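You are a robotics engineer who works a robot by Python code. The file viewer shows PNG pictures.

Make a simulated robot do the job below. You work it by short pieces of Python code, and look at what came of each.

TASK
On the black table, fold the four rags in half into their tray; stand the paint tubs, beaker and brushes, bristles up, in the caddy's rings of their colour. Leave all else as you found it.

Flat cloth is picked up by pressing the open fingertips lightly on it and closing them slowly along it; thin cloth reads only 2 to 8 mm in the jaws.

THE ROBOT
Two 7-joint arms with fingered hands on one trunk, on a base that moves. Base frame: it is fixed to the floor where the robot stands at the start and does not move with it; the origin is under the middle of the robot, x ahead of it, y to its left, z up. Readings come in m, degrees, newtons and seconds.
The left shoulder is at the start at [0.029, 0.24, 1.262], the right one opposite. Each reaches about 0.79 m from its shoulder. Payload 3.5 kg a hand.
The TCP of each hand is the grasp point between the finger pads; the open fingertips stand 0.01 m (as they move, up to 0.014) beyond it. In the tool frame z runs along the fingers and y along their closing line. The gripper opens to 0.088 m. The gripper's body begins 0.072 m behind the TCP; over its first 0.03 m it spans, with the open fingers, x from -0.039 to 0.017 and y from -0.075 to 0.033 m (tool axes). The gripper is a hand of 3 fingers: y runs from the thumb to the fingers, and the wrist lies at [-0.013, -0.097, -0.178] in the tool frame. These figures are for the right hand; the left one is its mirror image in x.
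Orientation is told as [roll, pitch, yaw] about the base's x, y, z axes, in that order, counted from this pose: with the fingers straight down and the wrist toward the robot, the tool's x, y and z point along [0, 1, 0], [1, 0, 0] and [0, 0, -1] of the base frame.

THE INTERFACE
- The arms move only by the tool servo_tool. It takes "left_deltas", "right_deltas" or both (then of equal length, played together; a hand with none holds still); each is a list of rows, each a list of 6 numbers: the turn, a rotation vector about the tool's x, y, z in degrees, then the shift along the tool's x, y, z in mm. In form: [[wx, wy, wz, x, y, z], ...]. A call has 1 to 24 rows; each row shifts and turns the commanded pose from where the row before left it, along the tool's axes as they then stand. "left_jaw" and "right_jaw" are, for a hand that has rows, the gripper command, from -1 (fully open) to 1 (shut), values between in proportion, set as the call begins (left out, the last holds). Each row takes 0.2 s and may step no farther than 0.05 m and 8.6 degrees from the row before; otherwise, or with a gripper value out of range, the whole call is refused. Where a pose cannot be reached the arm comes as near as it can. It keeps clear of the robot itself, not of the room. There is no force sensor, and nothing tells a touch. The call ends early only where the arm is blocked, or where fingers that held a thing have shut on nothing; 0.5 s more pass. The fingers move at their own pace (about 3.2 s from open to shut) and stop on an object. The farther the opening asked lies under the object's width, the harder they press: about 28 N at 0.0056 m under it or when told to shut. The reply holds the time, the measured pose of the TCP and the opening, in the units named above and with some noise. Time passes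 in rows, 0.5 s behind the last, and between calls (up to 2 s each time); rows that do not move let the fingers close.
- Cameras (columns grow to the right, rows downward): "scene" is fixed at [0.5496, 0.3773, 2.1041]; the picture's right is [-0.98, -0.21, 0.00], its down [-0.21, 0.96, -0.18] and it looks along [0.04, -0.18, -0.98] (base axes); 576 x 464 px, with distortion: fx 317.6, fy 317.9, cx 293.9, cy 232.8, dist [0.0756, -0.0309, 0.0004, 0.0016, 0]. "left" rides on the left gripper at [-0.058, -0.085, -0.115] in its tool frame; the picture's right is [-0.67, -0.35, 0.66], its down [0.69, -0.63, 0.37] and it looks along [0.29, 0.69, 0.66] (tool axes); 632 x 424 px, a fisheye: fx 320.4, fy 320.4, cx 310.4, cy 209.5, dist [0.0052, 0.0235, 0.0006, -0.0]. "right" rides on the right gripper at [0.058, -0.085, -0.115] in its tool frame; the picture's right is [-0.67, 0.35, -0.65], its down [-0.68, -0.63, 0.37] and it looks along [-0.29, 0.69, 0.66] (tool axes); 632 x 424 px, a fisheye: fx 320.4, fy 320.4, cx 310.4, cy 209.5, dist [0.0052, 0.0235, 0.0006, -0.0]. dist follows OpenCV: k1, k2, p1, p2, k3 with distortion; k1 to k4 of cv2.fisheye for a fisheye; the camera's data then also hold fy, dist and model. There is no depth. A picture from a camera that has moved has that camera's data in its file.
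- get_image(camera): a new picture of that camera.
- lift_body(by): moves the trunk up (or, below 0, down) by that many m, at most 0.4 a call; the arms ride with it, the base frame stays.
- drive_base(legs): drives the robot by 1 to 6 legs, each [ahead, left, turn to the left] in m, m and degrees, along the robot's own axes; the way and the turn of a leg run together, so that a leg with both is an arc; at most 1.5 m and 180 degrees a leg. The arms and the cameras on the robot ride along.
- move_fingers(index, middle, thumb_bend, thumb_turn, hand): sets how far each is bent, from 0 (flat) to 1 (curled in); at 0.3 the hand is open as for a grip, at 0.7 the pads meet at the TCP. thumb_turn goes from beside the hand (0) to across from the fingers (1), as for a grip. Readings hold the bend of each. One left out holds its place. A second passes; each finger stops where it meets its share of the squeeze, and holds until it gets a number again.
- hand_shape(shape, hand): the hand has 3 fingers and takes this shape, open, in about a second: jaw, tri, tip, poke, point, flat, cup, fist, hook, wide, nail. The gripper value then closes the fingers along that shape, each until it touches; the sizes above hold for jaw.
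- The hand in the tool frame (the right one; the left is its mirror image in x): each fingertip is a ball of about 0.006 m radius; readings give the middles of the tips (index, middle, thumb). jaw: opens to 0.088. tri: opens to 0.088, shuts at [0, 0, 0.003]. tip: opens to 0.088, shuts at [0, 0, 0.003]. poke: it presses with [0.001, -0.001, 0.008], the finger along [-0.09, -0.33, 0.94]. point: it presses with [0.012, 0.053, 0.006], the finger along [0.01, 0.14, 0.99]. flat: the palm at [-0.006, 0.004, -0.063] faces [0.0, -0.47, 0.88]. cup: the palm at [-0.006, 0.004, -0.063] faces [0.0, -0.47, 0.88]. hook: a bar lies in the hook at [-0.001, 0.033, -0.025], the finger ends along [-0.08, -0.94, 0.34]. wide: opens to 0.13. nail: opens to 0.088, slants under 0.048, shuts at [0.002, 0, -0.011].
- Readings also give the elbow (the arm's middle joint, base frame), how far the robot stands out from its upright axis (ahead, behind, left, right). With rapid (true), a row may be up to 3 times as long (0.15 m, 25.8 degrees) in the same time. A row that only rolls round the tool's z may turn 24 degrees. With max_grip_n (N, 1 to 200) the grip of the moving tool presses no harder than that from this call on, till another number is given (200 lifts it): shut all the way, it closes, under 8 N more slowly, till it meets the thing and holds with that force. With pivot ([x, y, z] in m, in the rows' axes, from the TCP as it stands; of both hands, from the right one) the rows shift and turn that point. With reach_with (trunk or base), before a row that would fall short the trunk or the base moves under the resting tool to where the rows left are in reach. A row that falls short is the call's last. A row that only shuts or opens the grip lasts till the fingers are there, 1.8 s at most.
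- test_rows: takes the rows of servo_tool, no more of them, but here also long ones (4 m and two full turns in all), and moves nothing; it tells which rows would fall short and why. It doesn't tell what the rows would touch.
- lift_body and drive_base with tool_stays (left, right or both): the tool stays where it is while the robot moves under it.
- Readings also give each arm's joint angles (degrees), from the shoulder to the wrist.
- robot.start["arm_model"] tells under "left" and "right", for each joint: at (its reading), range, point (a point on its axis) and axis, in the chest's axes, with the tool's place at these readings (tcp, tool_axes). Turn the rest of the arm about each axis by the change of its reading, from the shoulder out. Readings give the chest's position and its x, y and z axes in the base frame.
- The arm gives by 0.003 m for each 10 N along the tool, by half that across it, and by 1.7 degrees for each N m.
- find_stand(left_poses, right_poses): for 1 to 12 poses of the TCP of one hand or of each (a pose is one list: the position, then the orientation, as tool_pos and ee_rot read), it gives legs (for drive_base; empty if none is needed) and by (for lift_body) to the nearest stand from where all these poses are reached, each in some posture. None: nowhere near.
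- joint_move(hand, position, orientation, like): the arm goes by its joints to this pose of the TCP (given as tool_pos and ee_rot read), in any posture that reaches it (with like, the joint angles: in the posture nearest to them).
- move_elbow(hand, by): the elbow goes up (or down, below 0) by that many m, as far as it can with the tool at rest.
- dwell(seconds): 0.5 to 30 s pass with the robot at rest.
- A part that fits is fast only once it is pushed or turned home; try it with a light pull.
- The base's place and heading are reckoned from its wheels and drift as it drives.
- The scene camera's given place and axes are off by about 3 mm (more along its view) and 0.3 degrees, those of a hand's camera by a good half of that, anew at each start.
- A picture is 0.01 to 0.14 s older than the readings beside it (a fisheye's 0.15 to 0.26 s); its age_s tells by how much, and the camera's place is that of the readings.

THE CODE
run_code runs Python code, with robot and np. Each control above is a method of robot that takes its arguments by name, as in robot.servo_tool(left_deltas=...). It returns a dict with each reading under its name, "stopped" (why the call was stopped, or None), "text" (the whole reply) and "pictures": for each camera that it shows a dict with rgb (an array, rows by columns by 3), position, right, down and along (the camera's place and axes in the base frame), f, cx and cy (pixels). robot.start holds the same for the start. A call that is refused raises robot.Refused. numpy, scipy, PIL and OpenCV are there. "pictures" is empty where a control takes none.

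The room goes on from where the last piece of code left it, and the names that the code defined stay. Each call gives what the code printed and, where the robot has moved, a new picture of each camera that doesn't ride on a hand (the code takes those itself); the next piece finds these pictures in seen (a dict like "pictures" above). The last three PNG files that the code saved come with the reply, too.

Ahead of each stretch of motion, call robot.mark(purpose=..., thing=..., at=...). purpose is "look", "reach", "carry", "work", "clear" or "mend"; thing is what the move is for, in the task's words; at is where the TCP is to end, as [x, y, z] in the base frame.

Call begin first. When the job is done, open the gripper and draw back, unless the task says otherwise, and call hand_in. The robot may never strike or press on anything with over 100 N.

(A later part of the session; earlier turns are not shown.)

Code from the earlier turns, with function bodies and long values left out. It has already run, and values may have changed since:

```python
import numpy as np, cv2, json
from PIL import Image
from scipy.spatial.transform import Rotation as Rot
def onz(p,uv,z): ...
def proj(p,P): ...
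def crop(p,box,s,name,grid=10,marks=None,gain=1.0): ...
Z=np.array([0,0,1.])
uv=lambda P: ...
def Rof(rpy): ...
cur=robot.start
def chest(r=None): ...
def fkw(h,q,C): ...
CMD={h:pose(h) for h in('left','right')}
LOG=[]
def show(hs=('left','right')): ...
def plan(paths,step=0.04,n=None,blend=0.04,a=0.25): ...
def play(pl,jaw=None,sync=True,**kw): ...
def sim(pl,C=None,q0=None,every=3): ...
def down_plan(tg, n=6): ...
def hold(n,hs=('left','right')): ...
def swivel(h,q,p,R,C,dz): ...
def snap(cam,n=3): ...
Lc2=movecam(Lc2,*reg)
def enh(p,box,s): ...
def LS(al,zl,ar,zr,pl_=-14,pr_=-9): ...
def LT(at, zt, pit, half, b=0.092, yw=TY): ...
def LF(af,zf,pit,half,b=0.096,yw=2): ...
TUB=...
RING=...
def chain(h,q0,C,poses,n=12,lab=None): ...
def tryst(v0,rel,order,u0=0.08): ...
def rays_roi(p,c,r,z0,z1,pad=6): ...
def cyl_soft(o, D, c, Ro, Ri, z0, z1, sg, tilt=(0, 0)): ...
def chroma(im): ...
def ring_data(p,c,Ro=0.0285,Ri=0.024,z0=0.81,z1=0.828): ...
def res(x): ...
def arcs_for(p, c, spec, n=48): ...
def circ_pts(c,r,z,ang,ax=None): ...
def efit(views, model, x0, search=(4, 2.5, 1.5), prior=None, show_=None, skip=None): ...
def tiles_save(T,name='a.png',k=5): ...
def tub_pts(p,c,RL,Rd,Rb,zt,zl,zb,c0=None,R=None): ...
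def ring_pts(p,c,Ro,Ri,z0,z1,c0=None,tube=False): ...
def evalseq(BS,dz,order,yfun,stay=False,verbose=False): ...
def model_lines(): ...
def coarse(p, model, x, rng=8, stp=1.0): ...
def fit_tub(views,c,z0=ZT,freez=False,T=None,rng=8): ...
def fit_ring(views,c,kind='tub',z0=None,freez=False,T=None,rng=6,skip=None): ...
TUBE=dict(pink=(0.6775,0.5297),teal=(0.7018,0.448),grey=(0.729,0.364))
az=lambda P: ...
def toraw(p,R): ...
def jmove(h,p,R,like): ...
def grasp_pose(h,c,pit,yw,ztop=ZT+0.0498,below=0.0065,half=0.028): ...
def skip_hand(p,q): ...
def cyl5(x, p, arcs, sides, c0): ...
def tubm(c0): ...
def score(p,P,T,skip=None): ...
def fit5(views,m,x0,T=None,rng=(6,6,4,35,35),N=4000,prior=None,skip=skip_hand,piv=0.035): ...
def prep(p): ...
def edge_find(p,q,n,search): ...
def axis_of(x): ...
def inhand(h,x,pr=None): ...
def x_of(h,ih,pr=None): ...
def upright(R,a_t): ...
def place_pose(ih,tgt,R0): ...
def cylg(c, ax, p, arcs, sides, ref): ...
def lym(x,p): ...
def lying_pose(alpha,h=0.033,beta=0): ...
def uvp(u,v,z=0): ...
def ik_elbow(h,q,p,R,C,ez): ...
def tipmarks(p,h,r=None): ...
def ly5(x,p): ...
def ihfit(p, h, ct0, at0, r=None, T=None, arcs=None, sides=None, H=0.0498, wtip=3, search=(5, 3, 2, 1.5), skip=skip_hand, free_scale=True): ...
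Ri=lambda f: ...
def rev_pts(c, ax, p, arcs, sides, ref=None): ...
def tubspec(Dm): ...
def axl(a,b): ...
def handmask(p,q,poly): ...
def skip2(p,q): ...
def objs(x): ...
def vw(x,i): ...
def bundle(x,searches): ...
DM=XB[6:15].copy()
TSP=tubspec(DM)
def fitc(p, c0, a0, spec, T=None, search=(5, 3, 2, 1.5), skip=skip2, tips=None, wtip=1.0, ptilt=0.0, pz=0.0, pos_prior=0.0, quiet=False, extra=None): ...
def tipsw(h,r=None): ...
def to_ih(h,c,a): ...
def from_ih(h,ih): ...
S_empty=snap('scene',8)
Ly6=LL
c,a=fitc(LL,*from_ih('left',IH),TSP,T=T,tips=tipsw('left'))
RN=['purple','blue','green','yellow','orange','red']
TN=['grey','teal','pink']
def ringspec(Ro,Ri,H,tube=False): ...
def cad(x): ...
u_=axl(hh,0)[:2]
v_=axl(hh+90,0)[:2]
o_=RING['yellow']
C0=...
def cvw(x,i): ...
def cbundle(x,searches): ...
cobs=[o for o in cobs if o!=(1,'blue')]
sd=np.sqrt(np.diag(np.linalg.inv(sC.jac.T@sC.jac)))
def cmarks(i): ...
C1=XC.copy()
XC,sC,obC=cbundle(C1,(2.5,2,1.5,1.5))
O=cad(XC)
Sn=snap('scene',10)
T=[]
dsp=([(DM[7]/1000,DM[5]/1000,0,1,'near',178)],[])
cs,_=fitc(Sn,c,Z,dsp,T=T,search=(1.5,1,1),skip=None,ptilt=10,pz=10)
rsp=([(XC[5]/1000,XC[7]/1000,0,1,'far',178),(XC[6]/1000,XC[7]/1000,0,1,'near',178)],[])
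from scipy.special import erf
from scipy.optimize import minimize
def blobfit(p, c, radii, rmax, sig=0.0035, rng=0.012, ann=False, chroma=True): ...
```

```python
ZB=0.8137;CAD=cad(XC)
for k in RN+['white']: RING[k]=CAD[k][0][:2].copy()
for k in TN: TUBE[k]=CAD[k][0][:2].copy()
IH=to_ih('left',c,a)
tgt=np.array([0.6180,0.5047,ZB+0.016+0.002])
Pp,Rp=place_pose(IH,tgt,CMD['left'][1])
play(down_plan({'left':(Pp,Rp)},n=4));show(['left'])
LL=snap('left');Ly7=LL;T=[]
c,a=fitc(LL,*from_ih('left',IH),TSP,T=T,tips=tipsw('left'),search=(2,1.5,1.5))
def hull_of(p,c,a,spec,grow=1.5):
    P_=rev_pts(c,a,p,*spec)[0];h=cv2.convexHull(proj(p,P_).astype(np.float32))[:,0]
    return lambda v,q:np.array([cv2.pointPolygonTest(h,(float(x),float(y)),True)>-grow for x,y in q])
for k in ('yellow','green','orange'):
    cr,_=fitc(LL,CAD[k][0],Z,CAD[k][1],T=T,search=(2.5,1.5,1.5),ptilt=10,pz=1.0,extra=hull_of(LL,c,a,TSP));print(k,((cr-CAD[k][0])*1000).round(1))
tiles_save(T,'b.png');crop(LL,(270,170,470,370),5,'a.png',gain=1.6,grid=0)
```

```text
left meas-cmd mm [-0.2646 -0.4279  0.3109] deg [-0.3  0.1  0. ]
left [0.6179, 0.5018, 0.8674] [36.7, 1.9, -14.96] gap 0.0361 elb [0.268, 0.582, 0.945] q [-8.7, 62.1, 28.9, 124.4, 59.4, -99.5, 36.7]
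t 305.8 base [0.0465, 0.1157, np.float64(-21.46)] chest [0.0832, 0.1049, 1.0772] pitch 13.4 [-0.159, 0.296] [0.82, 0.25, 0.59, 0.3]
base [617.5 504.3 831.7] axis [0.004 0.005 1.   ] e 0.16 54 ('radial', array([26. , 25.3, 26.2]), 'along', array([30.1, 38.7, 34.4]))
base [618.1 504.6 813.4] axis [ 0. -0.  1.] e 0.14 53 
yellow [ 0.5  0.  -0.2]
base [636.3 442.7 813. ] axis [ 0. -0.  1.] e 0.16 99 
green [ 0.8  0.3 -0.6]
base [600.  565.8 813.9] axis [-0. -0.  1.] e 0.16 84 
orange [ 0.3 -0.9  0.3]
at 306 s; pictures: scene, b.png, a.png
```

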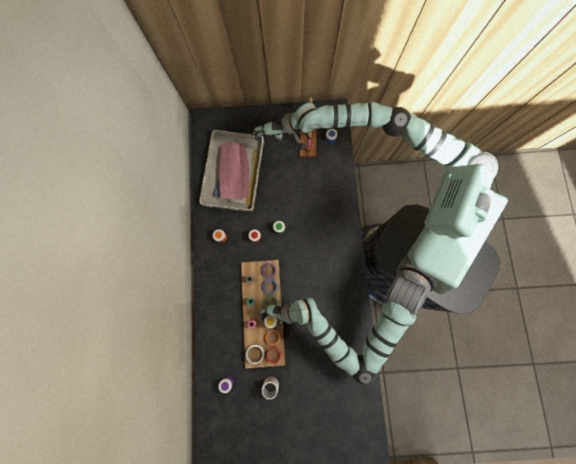

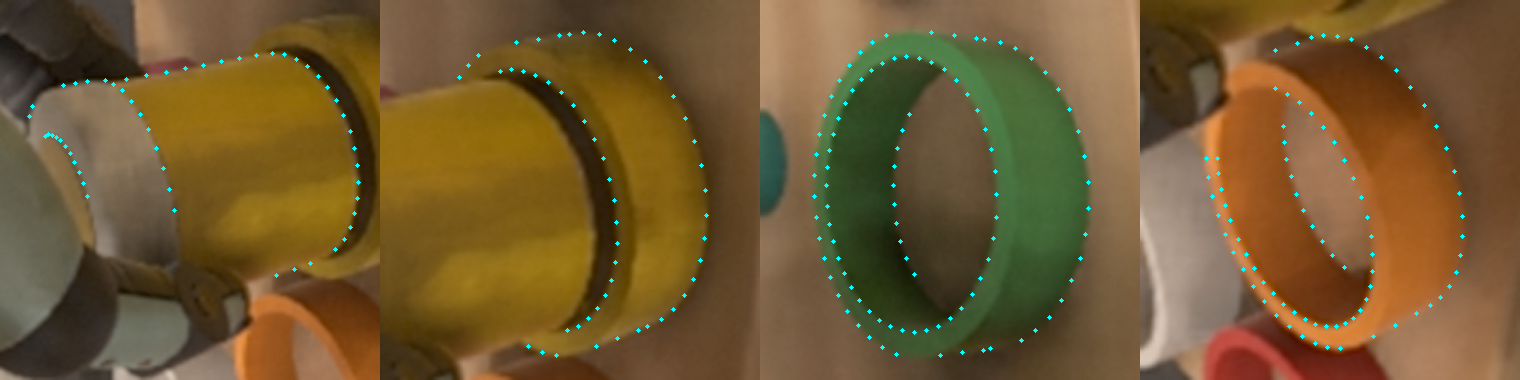

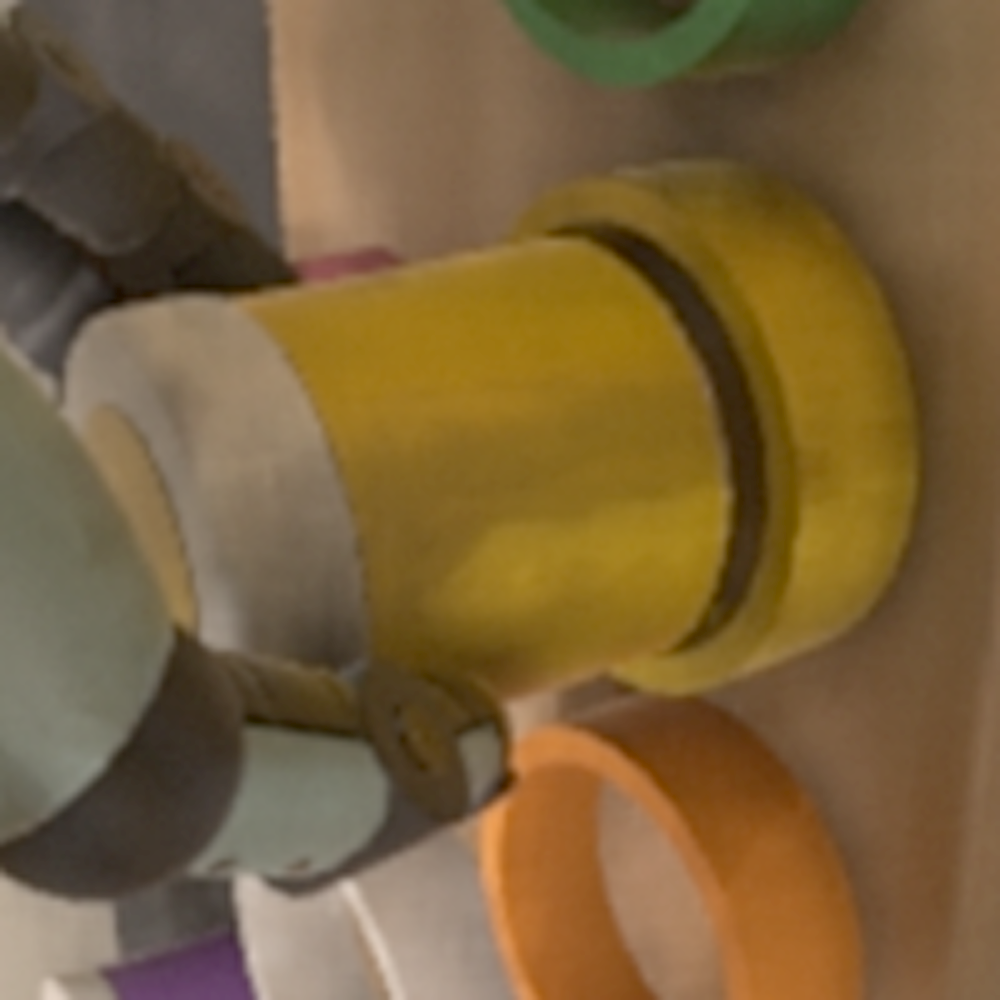

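```python
IH=to_ih('left',c,a);P,R=CMD['left'];P1=P+np.array([0.0006,0.0003,-0.0178])
play({'left':[(P+np.array([0.0006,0.0003,-0.003]),R),(P+np.array([0.0006,0.0003,-0.008]),R),(P+np.array([0.0006,0.0003,-0.014]),R),(P1,R)]});show(['left'])
LL=snap('left');T=[]
TSPu=([s for s in TSP[0] if s[3]>0],[(DM[0]/1000,0.02,DM[0]/1000,0.035,8),TSP[1][1]])
c,a=fitc(LL,*from_ih('left',IH),TSPu,T=T,tips=tipsw('left'),search=(3,2,1.5));print(to_ih('left',c,a),IH)
crop(LL,(270,170,470,370),4,'a.png',gain=1.6,grid=0)
```

```text
left meas-cmd mm [-0.4646 -0.7279  2.1109] deg [-0.1 -0.1  0. ]
left [0.6183, 0.5018, 0.8514] [36.9, 1.8, -14.96] gap 0.0359 elb [0.264, 0.579, 0.938] q [-8.6, 60.6, 26.5, 123.4, 55.6, -96.8, 35.8]
t 307.1 base [0.0465, 0.1157, np.float64(-21.46)] chest [0.0819, 0.1044, 1.0774] pitch 13.3 [-0.159, 0.296] [0.82, 0.25, 0.59, 0.3]
base [617.2 503.7 816.4] axis [-0.    -0.006  1.   ] e 0.16 34 ('radial', array([25.6, 25.2, 25.6]), 'along', array([29.4, 37.4, 33.8]))
(array([-0.0198, -0.0004,  0.029 ]), array([ 0.5953, -0.0301, -0.8029])) (array([-0.0195,  0.0002,  0.03  ]), array([ 0.6022, -0.0307, -0.7978]))
at 307 s; pictures: scene, a.png
```

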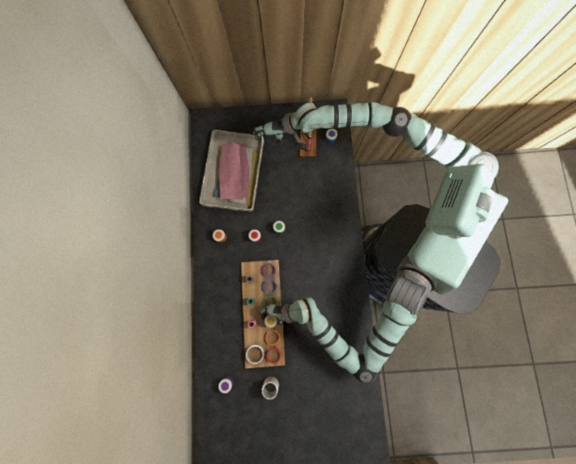

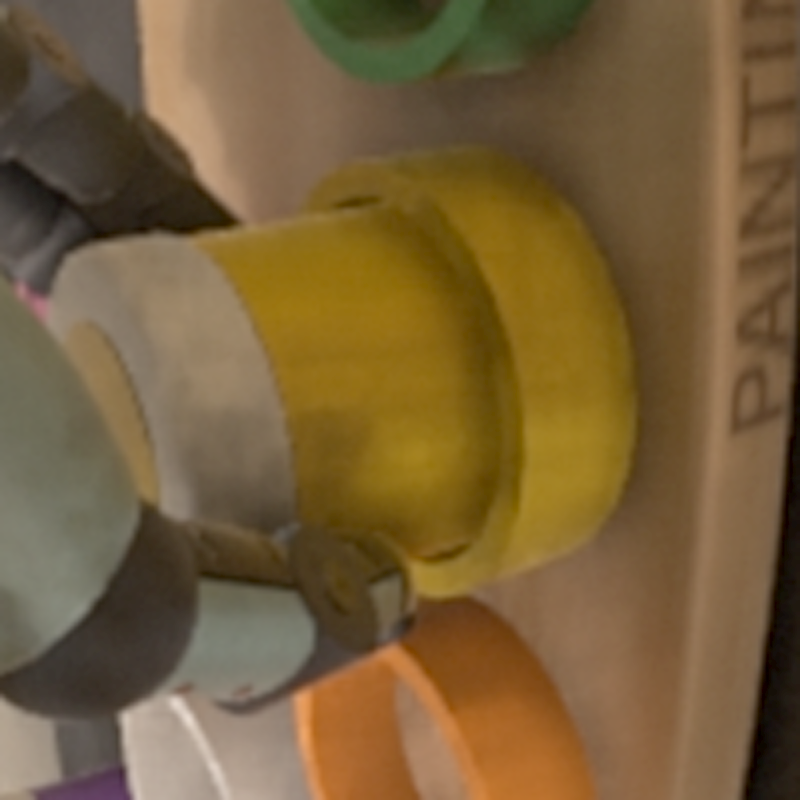

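```python
ZSEAT=0.8160;ZT=0.7999
def gpose(h,c,rpy,hg=0.036,z0=None):
    R=Rof(rpy);return np.r_[c[:2],(ZT if z0 is None else z0)+hg]-R@np.array([0.001 if h=='left' else -0.001,-0.0005,0.003]),R
TUB['red']=TUB['red']+[0.002,0.001];TUB['green']=TUB['green']+[0.002,0.001];TUB['purple']=TUB['purple']+[0.002,0.001]
C=chest();q=np.array(cur['left_joint angles']);P,R=CMD['left']
GR={'orange':([-8,-2,8],[-8,-2,40]),'red':([0,0,-5],[0,0,40]),'green':([0,0,-15],[0,0,20]),'purple':([0,0,45],[0,0,10])}
for order in (['orange','red','green','purple'],):
    poses=[(P-R[:,2]*0.03+Z*0.025,R)];lab=['up']
    for k in order:
        g,Rg=gpose('left',TUB[k],GR[k][0]);r_,Rr=gpose('left',RING[k],GR[k][1],z0=ZSEAT)
        poses+=[(g+Z*0.06,Rg),(g,Rg),(g+Z*0.075,Rg),(r_+Z*0.06,Rr),(r_,Rr),(r_+Z*0.06,Rr)];lab+=[k+' over',k+' grip',None,k+' ring over',k+' seat',None]
    chain('left',q,C,poses,lab=lab)
```

```text
up err 0.0001 [  -6.   66.   29.  127.   66. -107.   43.] sw 0.313 elb [0.288 0.585 0.959] minz 0.938
orange over err 0.0001 [ 76.  42. -14.  43.  52. -80.  54.] sw 0.568 elb [0.519 0.325 1.013] minz 0.959
orange grip err 0.0001 [ 72.  40. -15.  39.  49. -71.  52.] sw 0.572 elb [0.513 0.323 0.99 ] minz 0.990
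orange ring over err 0.0000 [  -6.   56.   51.  115.   80. -118.   90.] sw 0.363 elb [0.264 0.576 0.926] minz 0.926
orange seat err 0.0001 [  -6.   48.   46.  115.   68. -109.   82.] sw 0.365 elb [0.246 0.556 0.89 ] minz 0.890
red over err 0.0000 [  56.   50.  -15.   92.   71. -111.   76.] sw 0.448 elb [0.482 0.405 0.954] minz 0.930
red grip err 0.0000 [  50.   48.  -17.   91.   63. -101.   73.] sw 0.453 elb [0.467 0.408 0.928] minz 0.928
red ring over err 0.0000 [ -11.   60.   55.  107.   81. -118.   80.] sw 0.395 elb [0.253 0.589 0.948] minz 0.948
red seat err 0.0001 [ -10.   52.   50.  107.   70. -109.   74.] sw 0.396 elb [0.239 0.573 0.914] minz 0.914
green over err 0.0001 [  54.   54.  -23.  111.   80. -116.   88.] sw 0.379 elb [0.477 0.419 0.957] minz 0.949
green grip err 0.0000 [  48.   50.  -25.  110.   69. -107.   83.] sw 0.385 elb [0.458 0.422 0.924] minz 0.924
green ring over err 0.0000 [   1.   75.   28.  118.   87. -111.   93.] sw 0.352 elb [0.325 0.584 0.997] minz 0.968
green seat err 0.0001 [   0.   67.   22.  118.   75. -105.   89.] sw 0.353 elb [0.312 0.576 0.958] minz 0.958
purple over err 0.0001 [ 48.  79.  13.  21.  58. -73.  32.] sw 0.588 elb [0.432 0.524 1.056] minz 0.980
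purple grip err 0.0003 [ 51.  76.  10.  11.  55. -61.  25.] sw 0.590 elb [0.444 0.509 1.045] minz 1.040
purple ring over err 0.0001 [  33.   72.   -3.  116.   87. -117.  100.] sw 0.359 elb [0.412 0.527 0.991] minz 0.983
purple seat err 0.0000 [  27.   66.   -4.  116.   74. -110.   96.] sw 0.362 elb [0.396 0.524 0.953] minz 0.953
at 307 s; pictures: none, as the robot has not moved
```

```python
def mk(purpose,thing,p): robot.mark(purpose=purpose,thing=thing,at=[float(x) for x in toraw(p,np.eye(3))[0]])
def slerp(R0,R1,f): return R0@Rot.from_rotvec(Rot.from_matrix(R0.T@R1).as_rotvec()*f).as_matrix()
GR={'orange':([-8,-2,8],[-8,-2,30]),'red':([0,0,-5],[0,0,32]),'green':([0,0,-15],[0,0,15]),'purple':([-10,-2,52],[-10,-2,15])}
P,R=CMD['left'];up=P-R[:,2]*0.03+Z*0.025
mk('clear','yellow paint tub',up)
play({'left':[(P+Z*0.001,R)]},jaw=-0.42);print(cur['left_finger_gap'])
g,Rg=gpose('left',TUB['orange'],GR['orange'][0]);mk('reach','orange paint tub',g)
hov=g+Z*0.05
pl=plan({'left':[(up,R),(hov+np.array([-0.045,0.045,0.018]),Rg),(hov,Rg)]});print(len(pl['left']))
play(pl);show(['left'])
LL=snap('left');T=[]
c,a=fitc(LL,np.r_[TUB['orange'],ZT],Z,TSP,T=T,ptilt=10,pz=0.5)
tiles_save(T,'b.png');crop(LL,(0,0,632,424),2,'a.png',gain=1.4,grid=0);print(cur['left_fingertips'])
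```

```text
left meas-cmd mm [ 0.0354 -0.5279 -0.0891] deg [-0.3  0.1  0. ]
0.0411
14
left meas-cmd mm [-0.4671 -0.1873 -0.0255] deg [ 0.1 -0.2  0.1]
left [0.8967, 0.2252, 0.889] [-7.9, -2.2, 8.14] gap 0.063 elb [0.513, 0.327, 1.005] q [73.6, 41.9, -11.5, 44.9, 50.6, -80.7, 54.4]
t 312.1 base [0.0465, 0.1157, np.float64(-21.46)] chest [0.0842, 0.1037, 1.0777] pitch 13.4 [-0.159, 0.296] [0.82, 0.25, 0.46, 0.3]
base [895.1 225.9 799.9] axis [0. 0. 1.] e 0.15 81 
[[-0.0047, 0.0371, 0.0029], [0.01, 0.037, 0.0032], [0.0001, -0.0381, 0.0029]]
at 312 s; pictures: scene, b.png, a.png
```

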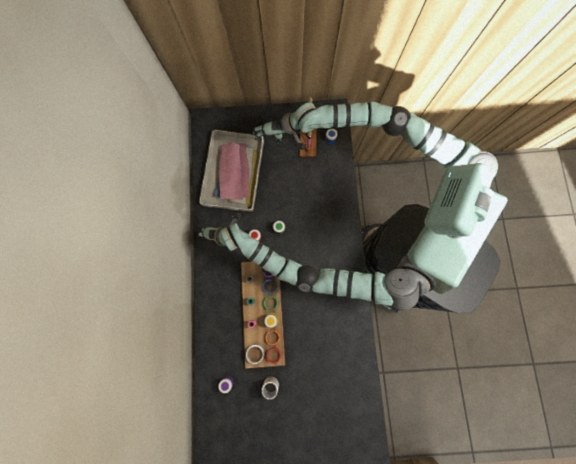

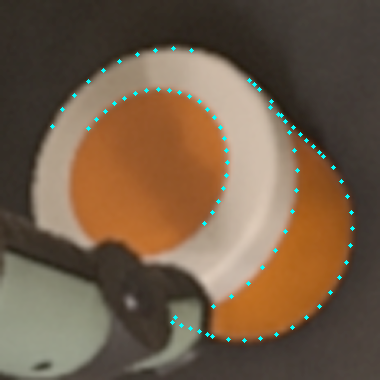

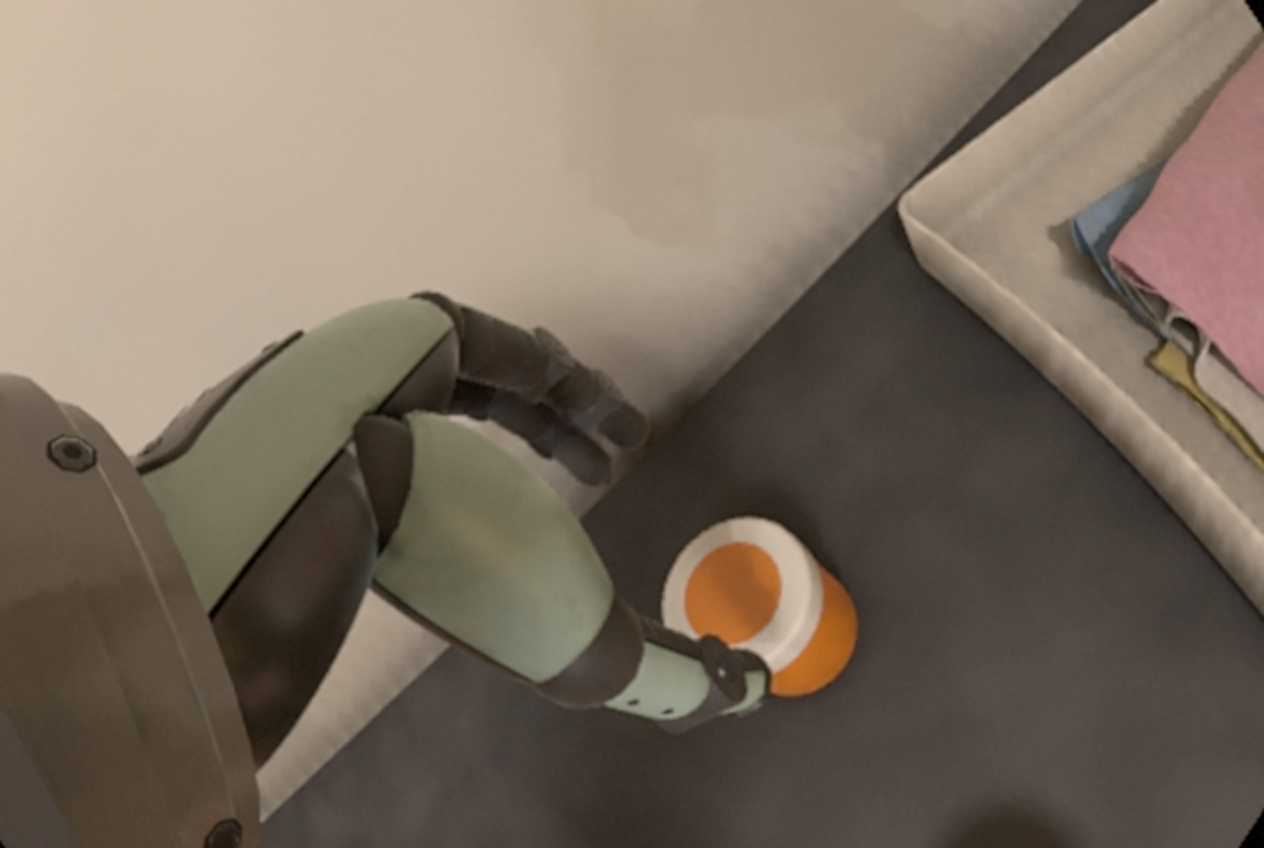

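```python
def grip_tub(h,k,c,rpy,N=15,hg=0.036):
    g,Rg=gpose(h,c,rpy,hg);mk('reach',k+' paint tub',g)
    play(down_plan({h:(g,Rg)},n=4));play(hold(1,(h,)),jaw=1,max_grip_n=N);show([h]);print(cur[h+'_fingertips'])
    p=snap(h);T=[]
    c2,a2=fitc(p,np.r_[c[:2],ZT],Z,TSP,T=T,tips=tipsw(h),search=(6,4,2,1.5))
    box=(250,170,470,380) if h=='left' else (150,170,370,380)
    Image.fromarray(np.hstack([cv2.resize(T[0],(630,630)),crop(p,box,3,None,gain=1.5,grid=0)])).save('a.png')
    return to_ih(h,c2,a2)
IH=grip_tub('left','orange',c,GR['orange'][0]);print(IH)
```

```text
left meas-cmd mm [-0.0899 -0.6862 -0.4255] deg [ 0.  -0.2  0.1]
left meas-cmd mm [ 0.0101 -0.7862 -0.4255] deg [ 0.1 -0.2  0.1]
left [0.8956, 0.2246, 0.8386] [-7.9, -2.2, 8.14] gap 0.0366 elb [0.507, 0.326, 0.984] q [70.1, 40.1, -12.7, 42.7, 47.8, -73.3, 52.8]
t 315.0 base [0.0465, 0.1157, np.float64(-21.46)] chest [0.0844, 0.1036, 1.0777] pitch 13.4 [-0.159, 0.296] [0.82, 0.25, 0.45, 0.3]
[[-0.005, 0.023, 0.003], [0.0094, 0.0231, 0.0028], [0.0002, -0.027, 0.0029]]
base [894.7 225.5 801.4] axis [-0.003 -0.002  1.   ] e 0.24 62 ('radial', array([24.8, 25.4, 26. ]), 'along', array([35.8, 34. , 33.4]))
(array([ 0.0062, -0.0022,  0.0367]), array([-0.1393,  0.0355, -0.9896]))
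at 315 s; pictures: scene, a.png
```

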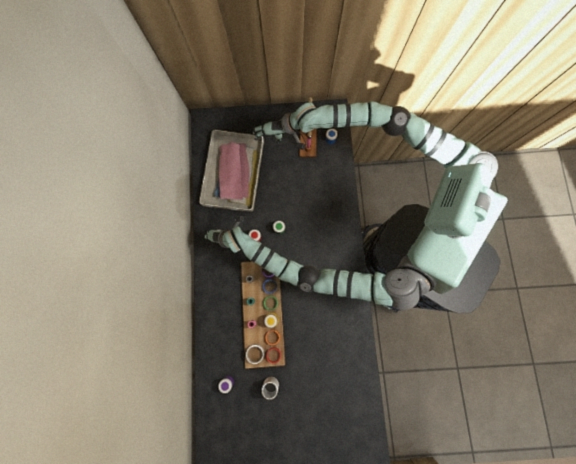

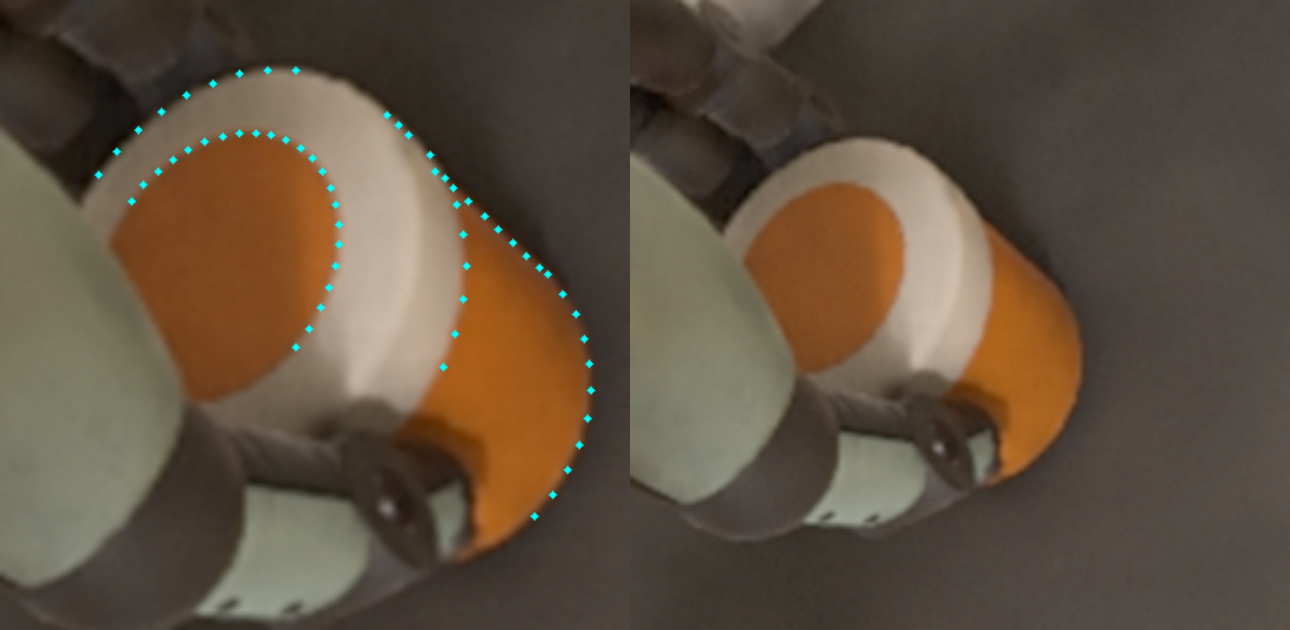

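```python
PLACED={'yellow':np.r_[RING['yellow'],ZSEAT]}
def path_clear(pl,h,ih,R_=0.023):
    # least gap from the carried thing's base to placed things and tubes
    obst=[(v[:2],0.0232,v[2]+0.0512) for v in PLACED.values()]+[(v,0.0134,0.851) for v in TUBE.values()]+[(TUB[k],0.0232,0.852) for k in TUB if k not in PLACED and k!=CARRY]+[(np.array([0.566,0.733]),0.03,0.885)]*('white' not in PLACED and CARRY!='white')
    m=9;seq=[CMD[h]]+pl[h]
    for (p0,R0),(p1,R1) in zip(seq[:-1],seq[1:]):
        for t in (0.33,0.66,1):
            b=(p0+R0@ih[0])*(1-t)+(p1+R1@ih[0])*t
            for xy,r,zt in obst: m=min(m,np.hypot(max(0,np.linalg.norm(b[:2]-xy)-r-R_),max(0,b[2]-zt)))
    return round(m,4)
def carry_tub(h,k,ih,rpy,zc=0.888,hover=0.006,run=True,via=None):
    global CARRY;CARRY=k
    Pp,Rp=place_pose(ih,np.r_[RING[k],ZB+0.016+hover],Rof(rpy));p0,R0=CMD[h];dz=-(R0@ih[0])[2]
    d=Pp-p0;d[2]=0;d/=np.linalg.norm(d)
    w=[(np.r_[p0[:2],zc+dz-0.02]+d*0.012,R0),(np.r_[p0[:2],zc+dz]+d*0.07,slerp(R0,Rp,0.2))]+(via or [])+[(np.r_[Pp[:2],zc+dz]-d*0.006,Rp),(Pp+Z*0.012,Rp),(Pp,Rp)]
    pl=plan({h:w},blend=0.03);print('rows',len(pl[h]),'clear',path_clear(pl,h,ih))
    if run:
        mk('carry',k+' paint tub',Pp-Z*(0.014+hover));play(pl);show([h])
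    return pl
def look_ring(h,k,ih,others=()):
    p=snap(h);T=[]
    c,a=fitc(p,*from_ih(h,ih),TSP,T=T,tips=tipsw(h),search=(3,2,1.5));print('in hand shift',((to_ih(h,c,a)[0]-ih[0])*1000).round(1))
    hs=[hull_of(p,c,a,TSP)]+[hull_of(p,v,Z,TSP) for v in PLACED.values()];out={}
    for kk in (k,)+tuple(others):
        cr,_=fitc(p,CAD[kk][0],Z,CAD[kk][1],T=T,search=(4,2.5,1.5,1.5),ptilt=10,pz=1.0,extra=lambda v,q:np.any([f(v,q) for f in hs],axis=0));print(kk,'ring-model',((cr-CAD[kk][0])*1000).round(1));out[kk]=cr
    print('ring - tub',((out[k]-c)*1000).round(1))
    tiles_save(T,'b.png');crop(p,(200,100,632,424) if h=='left' else (0,100,432,424),2.5,'a.png',gain=1.5,grid=0)
    return p,c,a,out
pl=carry_tub('left','orange',IH,GR['orange'][1],run=False);o=sim(pl,every=4)
```

```text
rows 17 clear 0.0135
left 0 tcp [0.894 0.227 0.85 ] elb [0.513 0.329 0.984] v 0.165 q [ 70.  41. -12.  44.  49. -75.  53.] err 0.0001
left 4 tcp [0.843 0.286 0.924] elb [0.494 0.395 0.97 ] v 0.235 q [  60.   49.   -3.   72.   60. -101.   69.] err 0.0000
left 8 tcp [0.739 0.406 0.925] elb [0.41  0.504 0.939] v 0.363 q [  31.   60.   17.  100.   74. -114.   82.] err 0.0000
left 12 tcp [0.635 0.527 0.925] elb [0.304 0.561 0.921] v 0.448 q [   3.   57.   47.  113.   83. -118.   80.] err 0.0000
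left 16 tcp [0.601 0.566 0.873] elb [0.259 0.544 0.878] v 0.445 q [  -2.   46.   52.  114.   75. -112.   68.] err 0.0000
at 315 s; pictures: none, as the robot has not moved
```

```python
for yw in (15,30,40,50,60):
    pl=carry_tub('left','orange',IH,[-8,-2,yw],run=False);pl['left'].append((pl['left'][-1][0]-Z*0.02,pl['left'][-1][1]));o=sim(pl,every=0)
    print(yw,o['left'][-1][0].round(0),o['left'][-1][1][3].round(3),uv(o['left'][-1][1][3]))
print([ (l['t'],l['left_elbow'][2]) for l in LOG if l['left_elbow'][2]<0.93][-20:])
```

```text
rows 17 clear 0.0135
15 [  -2.   43.   55.  109.   80. -105.   47.] [0.252 0.537 0.869] [0.3978 0.4408]
rows 17 clear 0.0135
30 [  -2.   43.   51.  113.   71. -109.   65.] [0.253 0.535 0.866] [0.3975 0.4382]
rows 17 clear 0.0135
40 [  -1.   43.   48.  115.   67. -114.   79.] [0.257 0.534 0.867] [0.4017 0.4363]
rows 17 clear 0.0135
50 [   0.   44.   45.  116.   64. -121.   92.] [0.266 0.533 0.867] [0.4094 0.4325]
rows 17 clear 0.0135
60 [   3.   44.   42.  116.   63. -130.  106.] [0.279 0.528 0.866] [0.4203 0.4241]
[(6.6, 0.922), (8.3, 0.908), (9.2, 0.908), (10.9, 0.908), (13.8, 0.918), (15.3, 0.909), (20.0, 0.909), (66.4, 0.901), (70.1, 0.901), (72.7, 0.92), (101.3, 0.927), (295.7, 0.894), (297.2, 0.913), (298.9, 0.913), (300.2, 0.906)]
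at 315 s; pictures: none, as the robot has not moved
```

```python
def jsim(h,q0,q1,ih=None,n=12,C=None,quiet=False):
    C=C or chest();seq=[]
    for t in np.linspace(0,1,n+1):
        p,R,pts,ax=fkw(h,q0+(q1-q0)*t,C);seq.append((p,R))
        if not quiet and round(t*n)%2==0: print('  %.2f'%t,p.round(3),'tilt %.0f'%(np.degrees(np.arccos((R@ih[1])[2])) if ih is not None else 0),'elb',pts[3].round(3))
    return seq
def jplan(h,lift,P1,R1,ez,q0=None):
    C=chest();q=np.array(cur[h+'_joint angles'],float) if q0 is None else q0
    if lift is not None: q=sim(lift,every=0,q0={h:q})[h][-1][0]
    q1,e=ik_elbow(h,q,P1,R1,C,ez);print('like',q1.round(0),'err %.4f'%e,'elb',fkw(h,q1,C)[2][3].round(3));return q,q1
h='left';p0,R0=CMD[h]
Pp,Rp=place_pose(IH,np.r_[RING['orange'],0.882],Rof([-8,-2,35]))
lift=plan({h:[(p0+Z*0.04+np.array([-0.003,0.003,0]),R0),(p0+np.array([-0.03,0.03,0.08]),R0)]})
q0,q1=jplan(h,lift,Pp,Rp,0.99);seq=jsim(h,q0,q1,IH);print(path_clear({h:lift[h]+seq},h,IH))
qq=chain(h,q1,chest(),[(Pp-Z*0.066,Rp)])
```

```text
like [-22.  65.  53. 114.  83. -99.  85.] err 0.0002 elb [0.235 0.606 0.988]
  0.00 [0.866 0.255 0.919] tilt 0 elb [0.507 0.368 0.984]
  0.17 [0.834 0.325 0.872] tilt 6 elb [0.473 0.419 0.943]
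  0.33 [0.793 0.398 0.847] tilt 10 elb [0.428 0.469 0.919]
  0.50 [0.745 0.466 0.844] tilt 11 elb [0.377 0.514 0.913]
  0.67 [0.694 0.52  0.859] tilt 9 elb [0.324 0.554 0.923]
  0.83 [0.645 0.554 0.887] tilt 5 elb [0.276 0.584 0.949]
  1.00 [0.601 0.566 0.919] tilt 0 elb [0.235 0.606 0.988]
0.0
0 err 0.0001 [-20.  58.  44. 114.  71. -91.  81.] sw 0.370 elb [0.223 0.593 0.95 ] minz 0.950
at 315 s; pictures: none, as the robot has not moved
```

```python
C=chest();qn=np.array(cur['left_joint angles'],float)
for dz in (0.025,0.045):
    q=swivel('left',qn,*CMD['left'],C,dz);print('dz',dz,q.round(0))
    pl=carry_tub('left','orange',IH,[-8,-2,32],run=False);q=sim(pl,every=0,q0={'left':q})['left'][-1][0]
    Pe,Re=pl['left'][-1];poses=[(Pe-Z*0.02,Re),(Pe+Z*0.05,Re)];lab=['orange seat',None]
    for k in ['red','green','purple']:
        g,Rg=gpose('left',TUB[k],GR[k][0]);r_,Rr=gpose('left',RING[k],GR[k][1],z0=ZSEAT)
        poses+=[(g+Z*0.06,Rg),(g,Rg),(g+Z*0.085,Rg),(r_+Z*0.07,Rr),(r_,Rr),(r_+Z*0.06,Rr)];lab+=[None,k+' grip',None,None,k+' seat',None]
    chain('left',q,C,poses,lab=lab)
```

```text
dz 0.025 [ 74.  47. -35.  42.  62. -67.  58.]
rows 17 clear 0.0135
orange seat err 0.0000 [ 42. 130. -78. 115.  47. -24. 119.] sw 0.363 elb [0.297 0.552 1.233] minz 1.233
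red grip err 0.0000 [ 56.  59. -33.  92.  69. -91.  79.] sw 0.449 elb [0.48  0.436 0.978] minz 0.978
red seat err 0.0001 [ 33. 131. -76. 108.  64. -18.  97.] sw 0.393 elb [0.302 0.544 1.242] minz 1.242
green grip err 0.0126 [-66. 147.  63. 102.  72. -51. 100.] sw 0.414 elb [0.47  0.405 1.169] minz 1.169
green seat err 0.0001 [-58. 103.  50. 115.  71. -59.  95.] sw 0.366 elb [0.326 0.581 1.151] minz 1.146
purple grip err 0.2065 [-66. 125.  29.  37. 164. -27.  25.] sw 0.575 elb [0.408 0.516 1.159] minz 1.158
purple seat err 0.1283 [-31. 147.  -9. 116. 164.  23.  13.] sw 0.359 elb [0.421 0.424 1.251] minz 1.251
dz 0.045 [ 77.  51. -50.  43.  72. -62.  61.]
rows 17 clear 0.0135
orange seat err 0.0000 [ 50. 130. -84. 115.  51. -26. 114.] sw 0.363 elb [0.289 0.56  1.225] minz 1.225
red grip err 0.0000 [ 61.  64. -43.  92.  71. -86.  82.] sw 0.448 elb [0.485 0.443 1.005] minz 1.005
red seat err 0.0000 [ 39. 131. -80. 108.  66. -21.  94.] sw 0.392 elb [0.296 0.55  1.237] minz 1.237
green grip err 0.0000 [ 55.  61. -39. 111.  71. -96.  89.] sw 0.380 elb [0.476 0.444 0.979] minz 0.979
green seat err 0.0001 [ 24. 121. -41. 119.  67. -45. 102.] sw 0.346 elb [0.344 0.549 1.205] minz 1.205
purple grip err 0.0001 [ 37.  91. -49.  33. 113. -44.  45.] sw 0.579 elb [0.4   0.552 1.063] minz 1.063
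purple seat err 0.0001 [ 30.  93. -26. 119.  69. -75. 111.] sw 0.347 elb [0.391 0.558 1.078] minz 1.078
at 315 s; pictures: none, as the robot has not moved
```

```python
h='left';p0,R0=CMD[h];dzz=-(R0@IH[0])[2];CARRY='orange'
def variant(yw,f1,f2,side,zc=0.888,hover=0.006,k='orange',ih=None,rp=(-8,-2)):
    ih=ih or IH;p0,R0=CMD[h];dzz=-(R0@ih[0])[2]
    Pp,Rp=place_pose(ih,np.r_[RING[k],ZB+0.016+hover],Rof([*rp,yw]));d=Pp-p0;d[2]=0;d/=np.linalg.norm(d);nrm=np.array([d[1],-d[0],0])
    m=np.r_[(p0+Pp)[:2]/2,zc+dzz]+nrm*side
    w=[(np.r_[p0[:2],zc+dzz-0.02]+d*0.012,R0),(np.r_[p0[:2],zc+dzz]+d*0.07+nrm*side*0.45,slerp(R0,Rp,f1)),(m,slerp(R0,Rp,f2)),(np.r_[Pp[:2],zc+dzz]-d*0.006,Rp),(Pp+Z*0.012,Rp),(Pp,Rp)]
    return plan({h:w},blend=0.03)
for yw in (10,25,40,55):
  for f1,f2 in ((0,0.1),(0.2,0.55),(0.6,1)):
    out=[]
    for side in (-0.04,0,0.04):
        pl=variant(yw,f1,f2,side);pl[h].append((pl[h][-1][0]-Z*0.02,pl[h][-1][1]));o=sim(pl,every=0);out.append(round(o[h][-1][1][3][2],3))
    print(yw,f1,f2,out)
```

```text
10 0 0.1 [np.float64(0.863), np.float64(0.872), np.float64(0.879)]
10 0.2 0.55 [np.float64(0.863), np.float64(0.871), np.float64(0.879)]
10 0.6 1 [np.float64(0.862), np.float64(0.87), np.float64(0.878)]
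25 0 0.1 [np.float64(0.864), np.float64(0.873), np.float64(0.881)]
25 0.2 0.55 [np.float64(0.857), np.float64(0.867), np.float64(0.875)]
25 0.6 1 [np.float64(0.847), np.float64(0.858), np.float64(0.867)]
40 0 0.1 [np.float64(0.874), np.float64(0.883), np.float64(0.891)]
40 0.2 0.55 [np.float64(0.857), np.float64(0.866), np.float64(0.875)]
40 0.6 1 [np.float64(0.835), np.float64(0.845), np.float64(0.854)]
55 0 0.1 [np.float64(0.891), np.float64(0.898), np.float64(0.904)]
55 0.2 0.55 [np.float64(0.859), np.float64(0.866), np.float64(0.874)]
55 0.6 1 [np.float64(0.833), np.float64(0.84), np.float64(0.843)]
at 315 s; pictures: none, as the robot has not moved
```

```python
pl=variant(48,0,0.0,0.05);o=sim(pl,every=4);print(len(pl['left']),path_clear(pl,'left',IH))
mk('carry','orange paint tub',pl['left'][-1][0]-Z*0.02);play(pl);show(['left'])
Lo,c,a,out=look_ring('left','orange',IH,('red','white'))
```

```text
left 0 tcp [0.894 0.227 0.849] elb [0.513 0.329 0.984] v 0.165 q [ 70.  41. -12.  44.  49. -75.  53.] err 0.0001
left 4 tcp [0.866 0.292 0.923] elb [0.503 0.388 0.986] v 0.225 q [ 64.  50.  -4.  62.  60. -93.  57.] err 0.0000
left 8 tcp [0.786 0.424 0.925] elb [0.43  0.498 0.963] v 0.352 q [ 38.  63.  14.  82.  76. -99.  56.] err 0.0000
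left 12 tcp [0.667 0.517 0.925] elb [0.324 0.569 0.954] v 0.451 q [   5.   65.   37.  108.   79. -114.   90.] err 0.0000
left 16 tcp [0.601 0.567 0.883] elb [0.257 0.573 0.92 ] v 0.474 q [  -8.   55.   46.  116.   73. -117.   99.] err 0.0000
left 17 tcp [0.601 0.567 0.873] elb [0.254 0.571 0.914] v 0.472 q [  -8.   54.   45.  116.   71. -115.   97.] err 0.0000
18 0.0141
left meas-cmd mm [ 0.7802 -0.1906 -0.4197] deg [-0.2  0.2  0.1]
left [0.6018, 0.5665, 0.8725] [-8.0, -1.8, 48.14] gap 0.0355 elb [0.251, 0.571, 0.916] q [-7.7, 54.2, 44.6, 115.6, 71.7, -115.3, 97.7]
t 319.8 base [0.0465, 0.1157, np.float64(-21.46)] chest [0.0832, 0.105, 1.0771] pitch 13.4 [-0.159, 0.296] [0.82, 0.25, 0.68, 0.3]
base [601.2 566.  834.7] axis [-0.018  0.008  1.   ] e 0.20 62 ('radial', array([24.8, 25.5, 25.9]), 'along', array([36. , 34.5, 34.2]))
in hand shift [-0.7  0.3  0.7]
base [600.4 566.7 813.8] axis [-0. -0.  1.] e 0.13 37 
orange ring-model [ 0.7 -0.   0.2]
numpy/_core/fromnumeric.py:3860: RuntimeWarning: Mean of empty slice.
  return _methods._mean(a, axis=axis, dtype=dtype,
numpy/_core/_methods.py:144: RuntimeWarning: invalid value encountered in scalar divide
  ret = ret.dtype.type(ret / rcount)
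base [581.8 628.8 813.6] axis [0. 0. 1.] e nan 0 
red ring-model [0. 0. 0.]
base [652.9 638.6 813.6] axis [ 0. -0.  1.] e 0.17 46 
white ring-model [ 0.3 -0.2 -0. ]
ring - tub [ -0.8   0.6 -20.9]
at 320 s; pictures: scene, b.png, a.png
```

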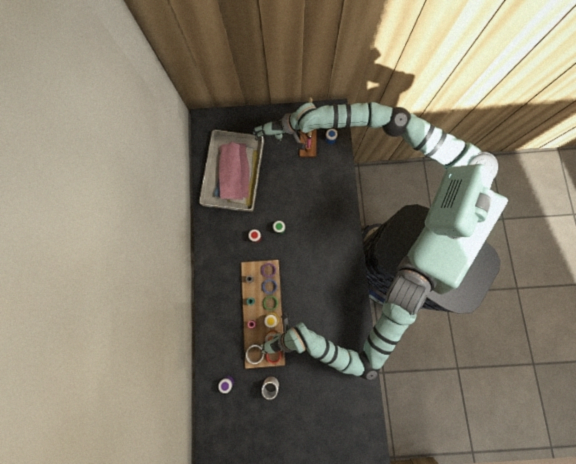

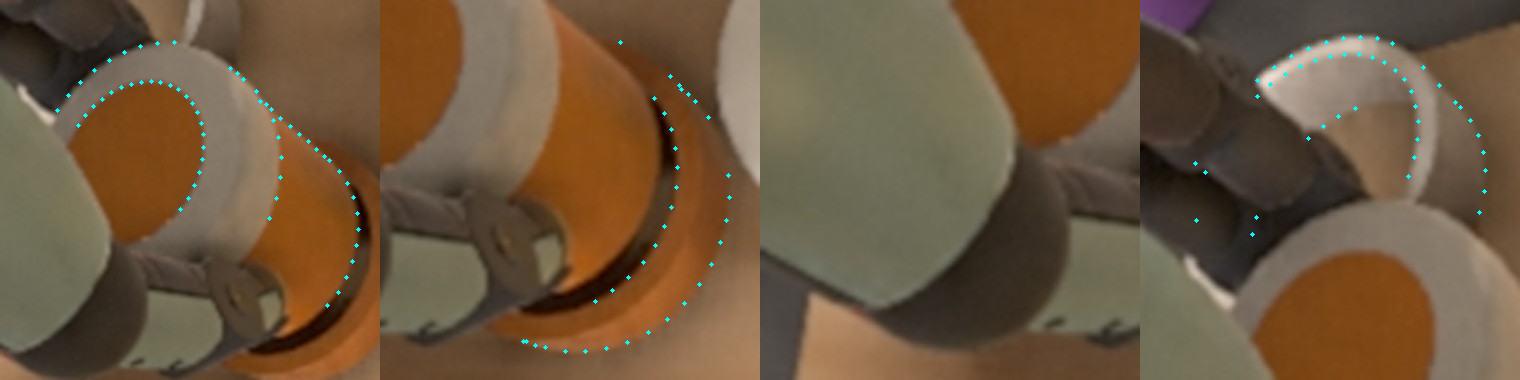

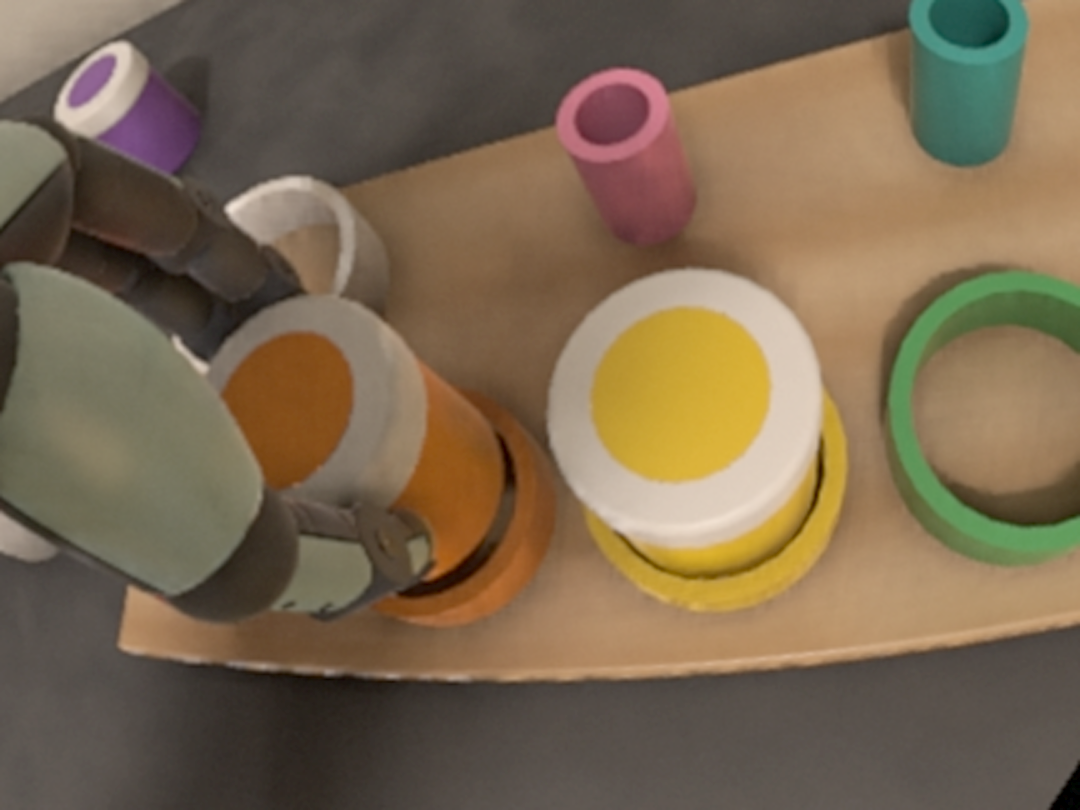

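```python
def insert(h,k,c,a,cr,spec=None,zs=None,n=4):
    ih=to_ih(h,c,a);P,R=CMD[h];d=np.r_[(cr-c)[:2],0];dz=(zs or ZSEAT-0.0003)-c[2]
    fr=[0.15,0.45,0.78,1] if n==4 else list(1-(1-np.arange(1,n+1)/n)**1.3)
    play({h:[(P+d+Z*dz*f,R) for f in fr]});show([h])
    p=snap(h);T=[]
    c2,a2=fitc(p,*from_ih(h,ih),spec or TSPu,T=T,tips=tipsw(h),search=(3,2,1.5));print('in hand shift',((to_ih(h,c2,a2)[0]-ih[0])*1000).round(1))
    crop(p,(270,170,470,390) if h=='left' else (150,170,350,390),3.5,'a.png',gain=1.6,grid=0)
    return c2,a2
c2,a2=insert('left','orange',c,a,out['orange'])
```

```text
left meas-cmd mm [ 0.6018 -0.8169  0.7702] deg [-0.2  0.1  0.1]
left [0.6008, 0.5665, 0.8547] [-8.1, -1.8, 48.14] gap 0.0351 elb [0.245, 0.565, 0.907] q [-8.0, 52.1, 43.1, 115.3, 68.0, -112.0, 95.8]
t 320.9 base [0.0465, 0.1157, np.float64(-21.46)] chest [0.083, 0.1047, 1.0771] pitch 13.4 [-0.159, 0.296] [0.82, 0.25, 0.68, 0.3]
base [599.4 565.1 817.4] axis [-0.002  0.02   1.   ] e 0.12 50 ('radial', array([25.2, 25.5, 25.6]), 'along', array([35.9, 34.4, 32.6]))
in hand shift [-0.1 -1.1 -0.6]
at 321 s; pictures: scene, a.png
```

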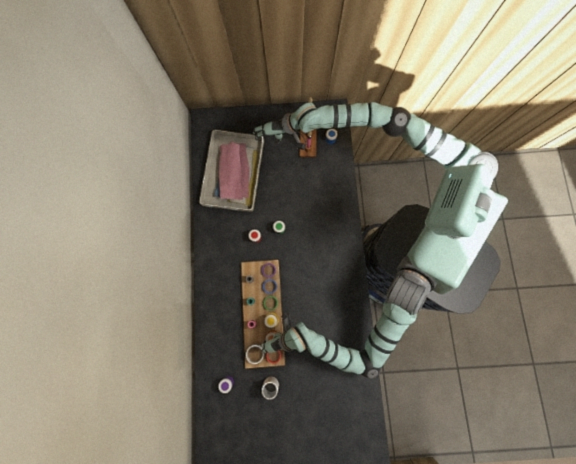

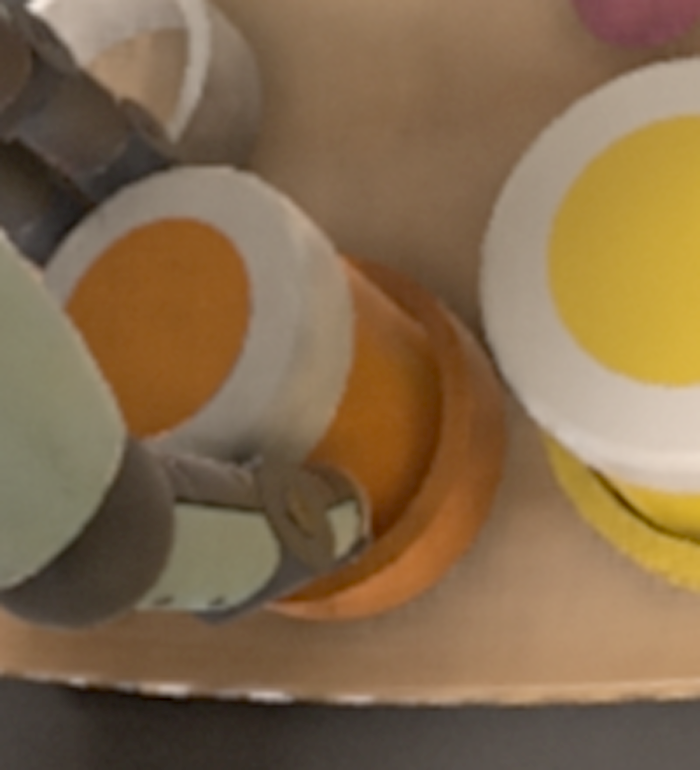

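```python
def release_to(h,k,nxt,rpy,j=-0.42,zc=0.897,run=True,f=0.25):
    P,R=CMD[h];up=np.r_[P[:2],zc-0.008]
    g,Rg=gpose(h,TUB[nxt],rpy);hov=g+Z*0.048;d=hov-up;d[2]=0;d/=np.linalg.norm(d)
    pl=plan({h:[(up,R),(np.r_[up[:2],zc+0.005]+d*0.05,slerp(R,Rg,f)),(np.r_[hov[:2],zc+0.005]-d*0.04,Rg),(hov,Rg)]},blend=0.025)
    if not run: return pl
    mk('clear',k+' paint tub',up);play(hold(1,(h,)),jaw=j);print('gap',cur[h+'_finger_gap']);PLACED[k]=np.r_[RING[k],ZSEAT]
    mk('reach',nxt+' paint tub',g);print(len(pl[h]));play(pl);show([h])
    p=snap(h);T=[]
    c,a=fitc(p,np.r_[TUB[nxt],ZT+0.0005],Z,TSP,T=T,ptilt=10,pz=0.5,search=(7,4,2,1.5))
    Image.fromarray(np.hstack([cv2.resize(T[0],(636,636)),crop(p,(0,0,632,424),1.5,None,gain=1.4,grid=0)])).save('a.png')
    return p,c
pl=release_to('left','orange','red',GR['red'][0],run=False);o=sim(pl,every=4)
if min(x[1][3][2] for x in o['left'])>0.895: Lr,c=release_to('left','orange','red',GR['red'][0])
```

```text
left 0 tcp [0.6   0.567 0.865] elb [0.251 0.57  0.91 ] v 0.473 q [  -8.   53.   44.  116.   70. -114.   97.] err 0.0002
left 4 tcp [0.63  0.496 0.902] elb [0.296 0.574 0.939] v 0.463 q [  -1.   62.   38.  118.   79. -116.   93.] err 0.0000
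left 8 tcp [0.689 0.355 0.902] elb [0.392 0.533 0.961] v 0.396 q [  25.   67.    8.  113.   80. -112.   90.] err 0.0000
left 12 tcp [0.744 0.222 0.898] elb [0.471 0.433 0.954] v 0.278 q [  51.   55.  -13.   97.   74. -110.   77.] err 0.0000
left 14 tcp [0.756 0.194 0.887] elb [0.48  0.408 0.95 ] v 0.251 q [  55.   51.  -16.   93.   70. -109.   76.] err 0.0000
left meas-cmd mm [ 0.6018 -0.4169  0.5702] deg [-0.2  0.1  0.1]
gap 0.0625
15
left meas-cmd mm [ 0.7891 -0.6602  0.3   ] deg [ 0.1  0.1 -0.2]
left [0.7565, 0.1938, 0.8872] [0.1, 0.1, -5.16] gap 0.0626 elb [0.475, 0.404, 0.949] q [54.5, 49.6, -14.8, 92.7, 69.9, -109.7, 75.4]
t 325.8 base [0.0465, 0.1157, np.float64(-21.46)] chest [0.0839, 0.1037, 1.0778] pitch 13.4 [-0.159, 0.296] [0.82, 0.25, 0.5, 0.3]
base [755.8 195.7 799.5] axis [-0.  0.  1.] e 0.11 84
at 326 s; pictures: scene, a.png
```

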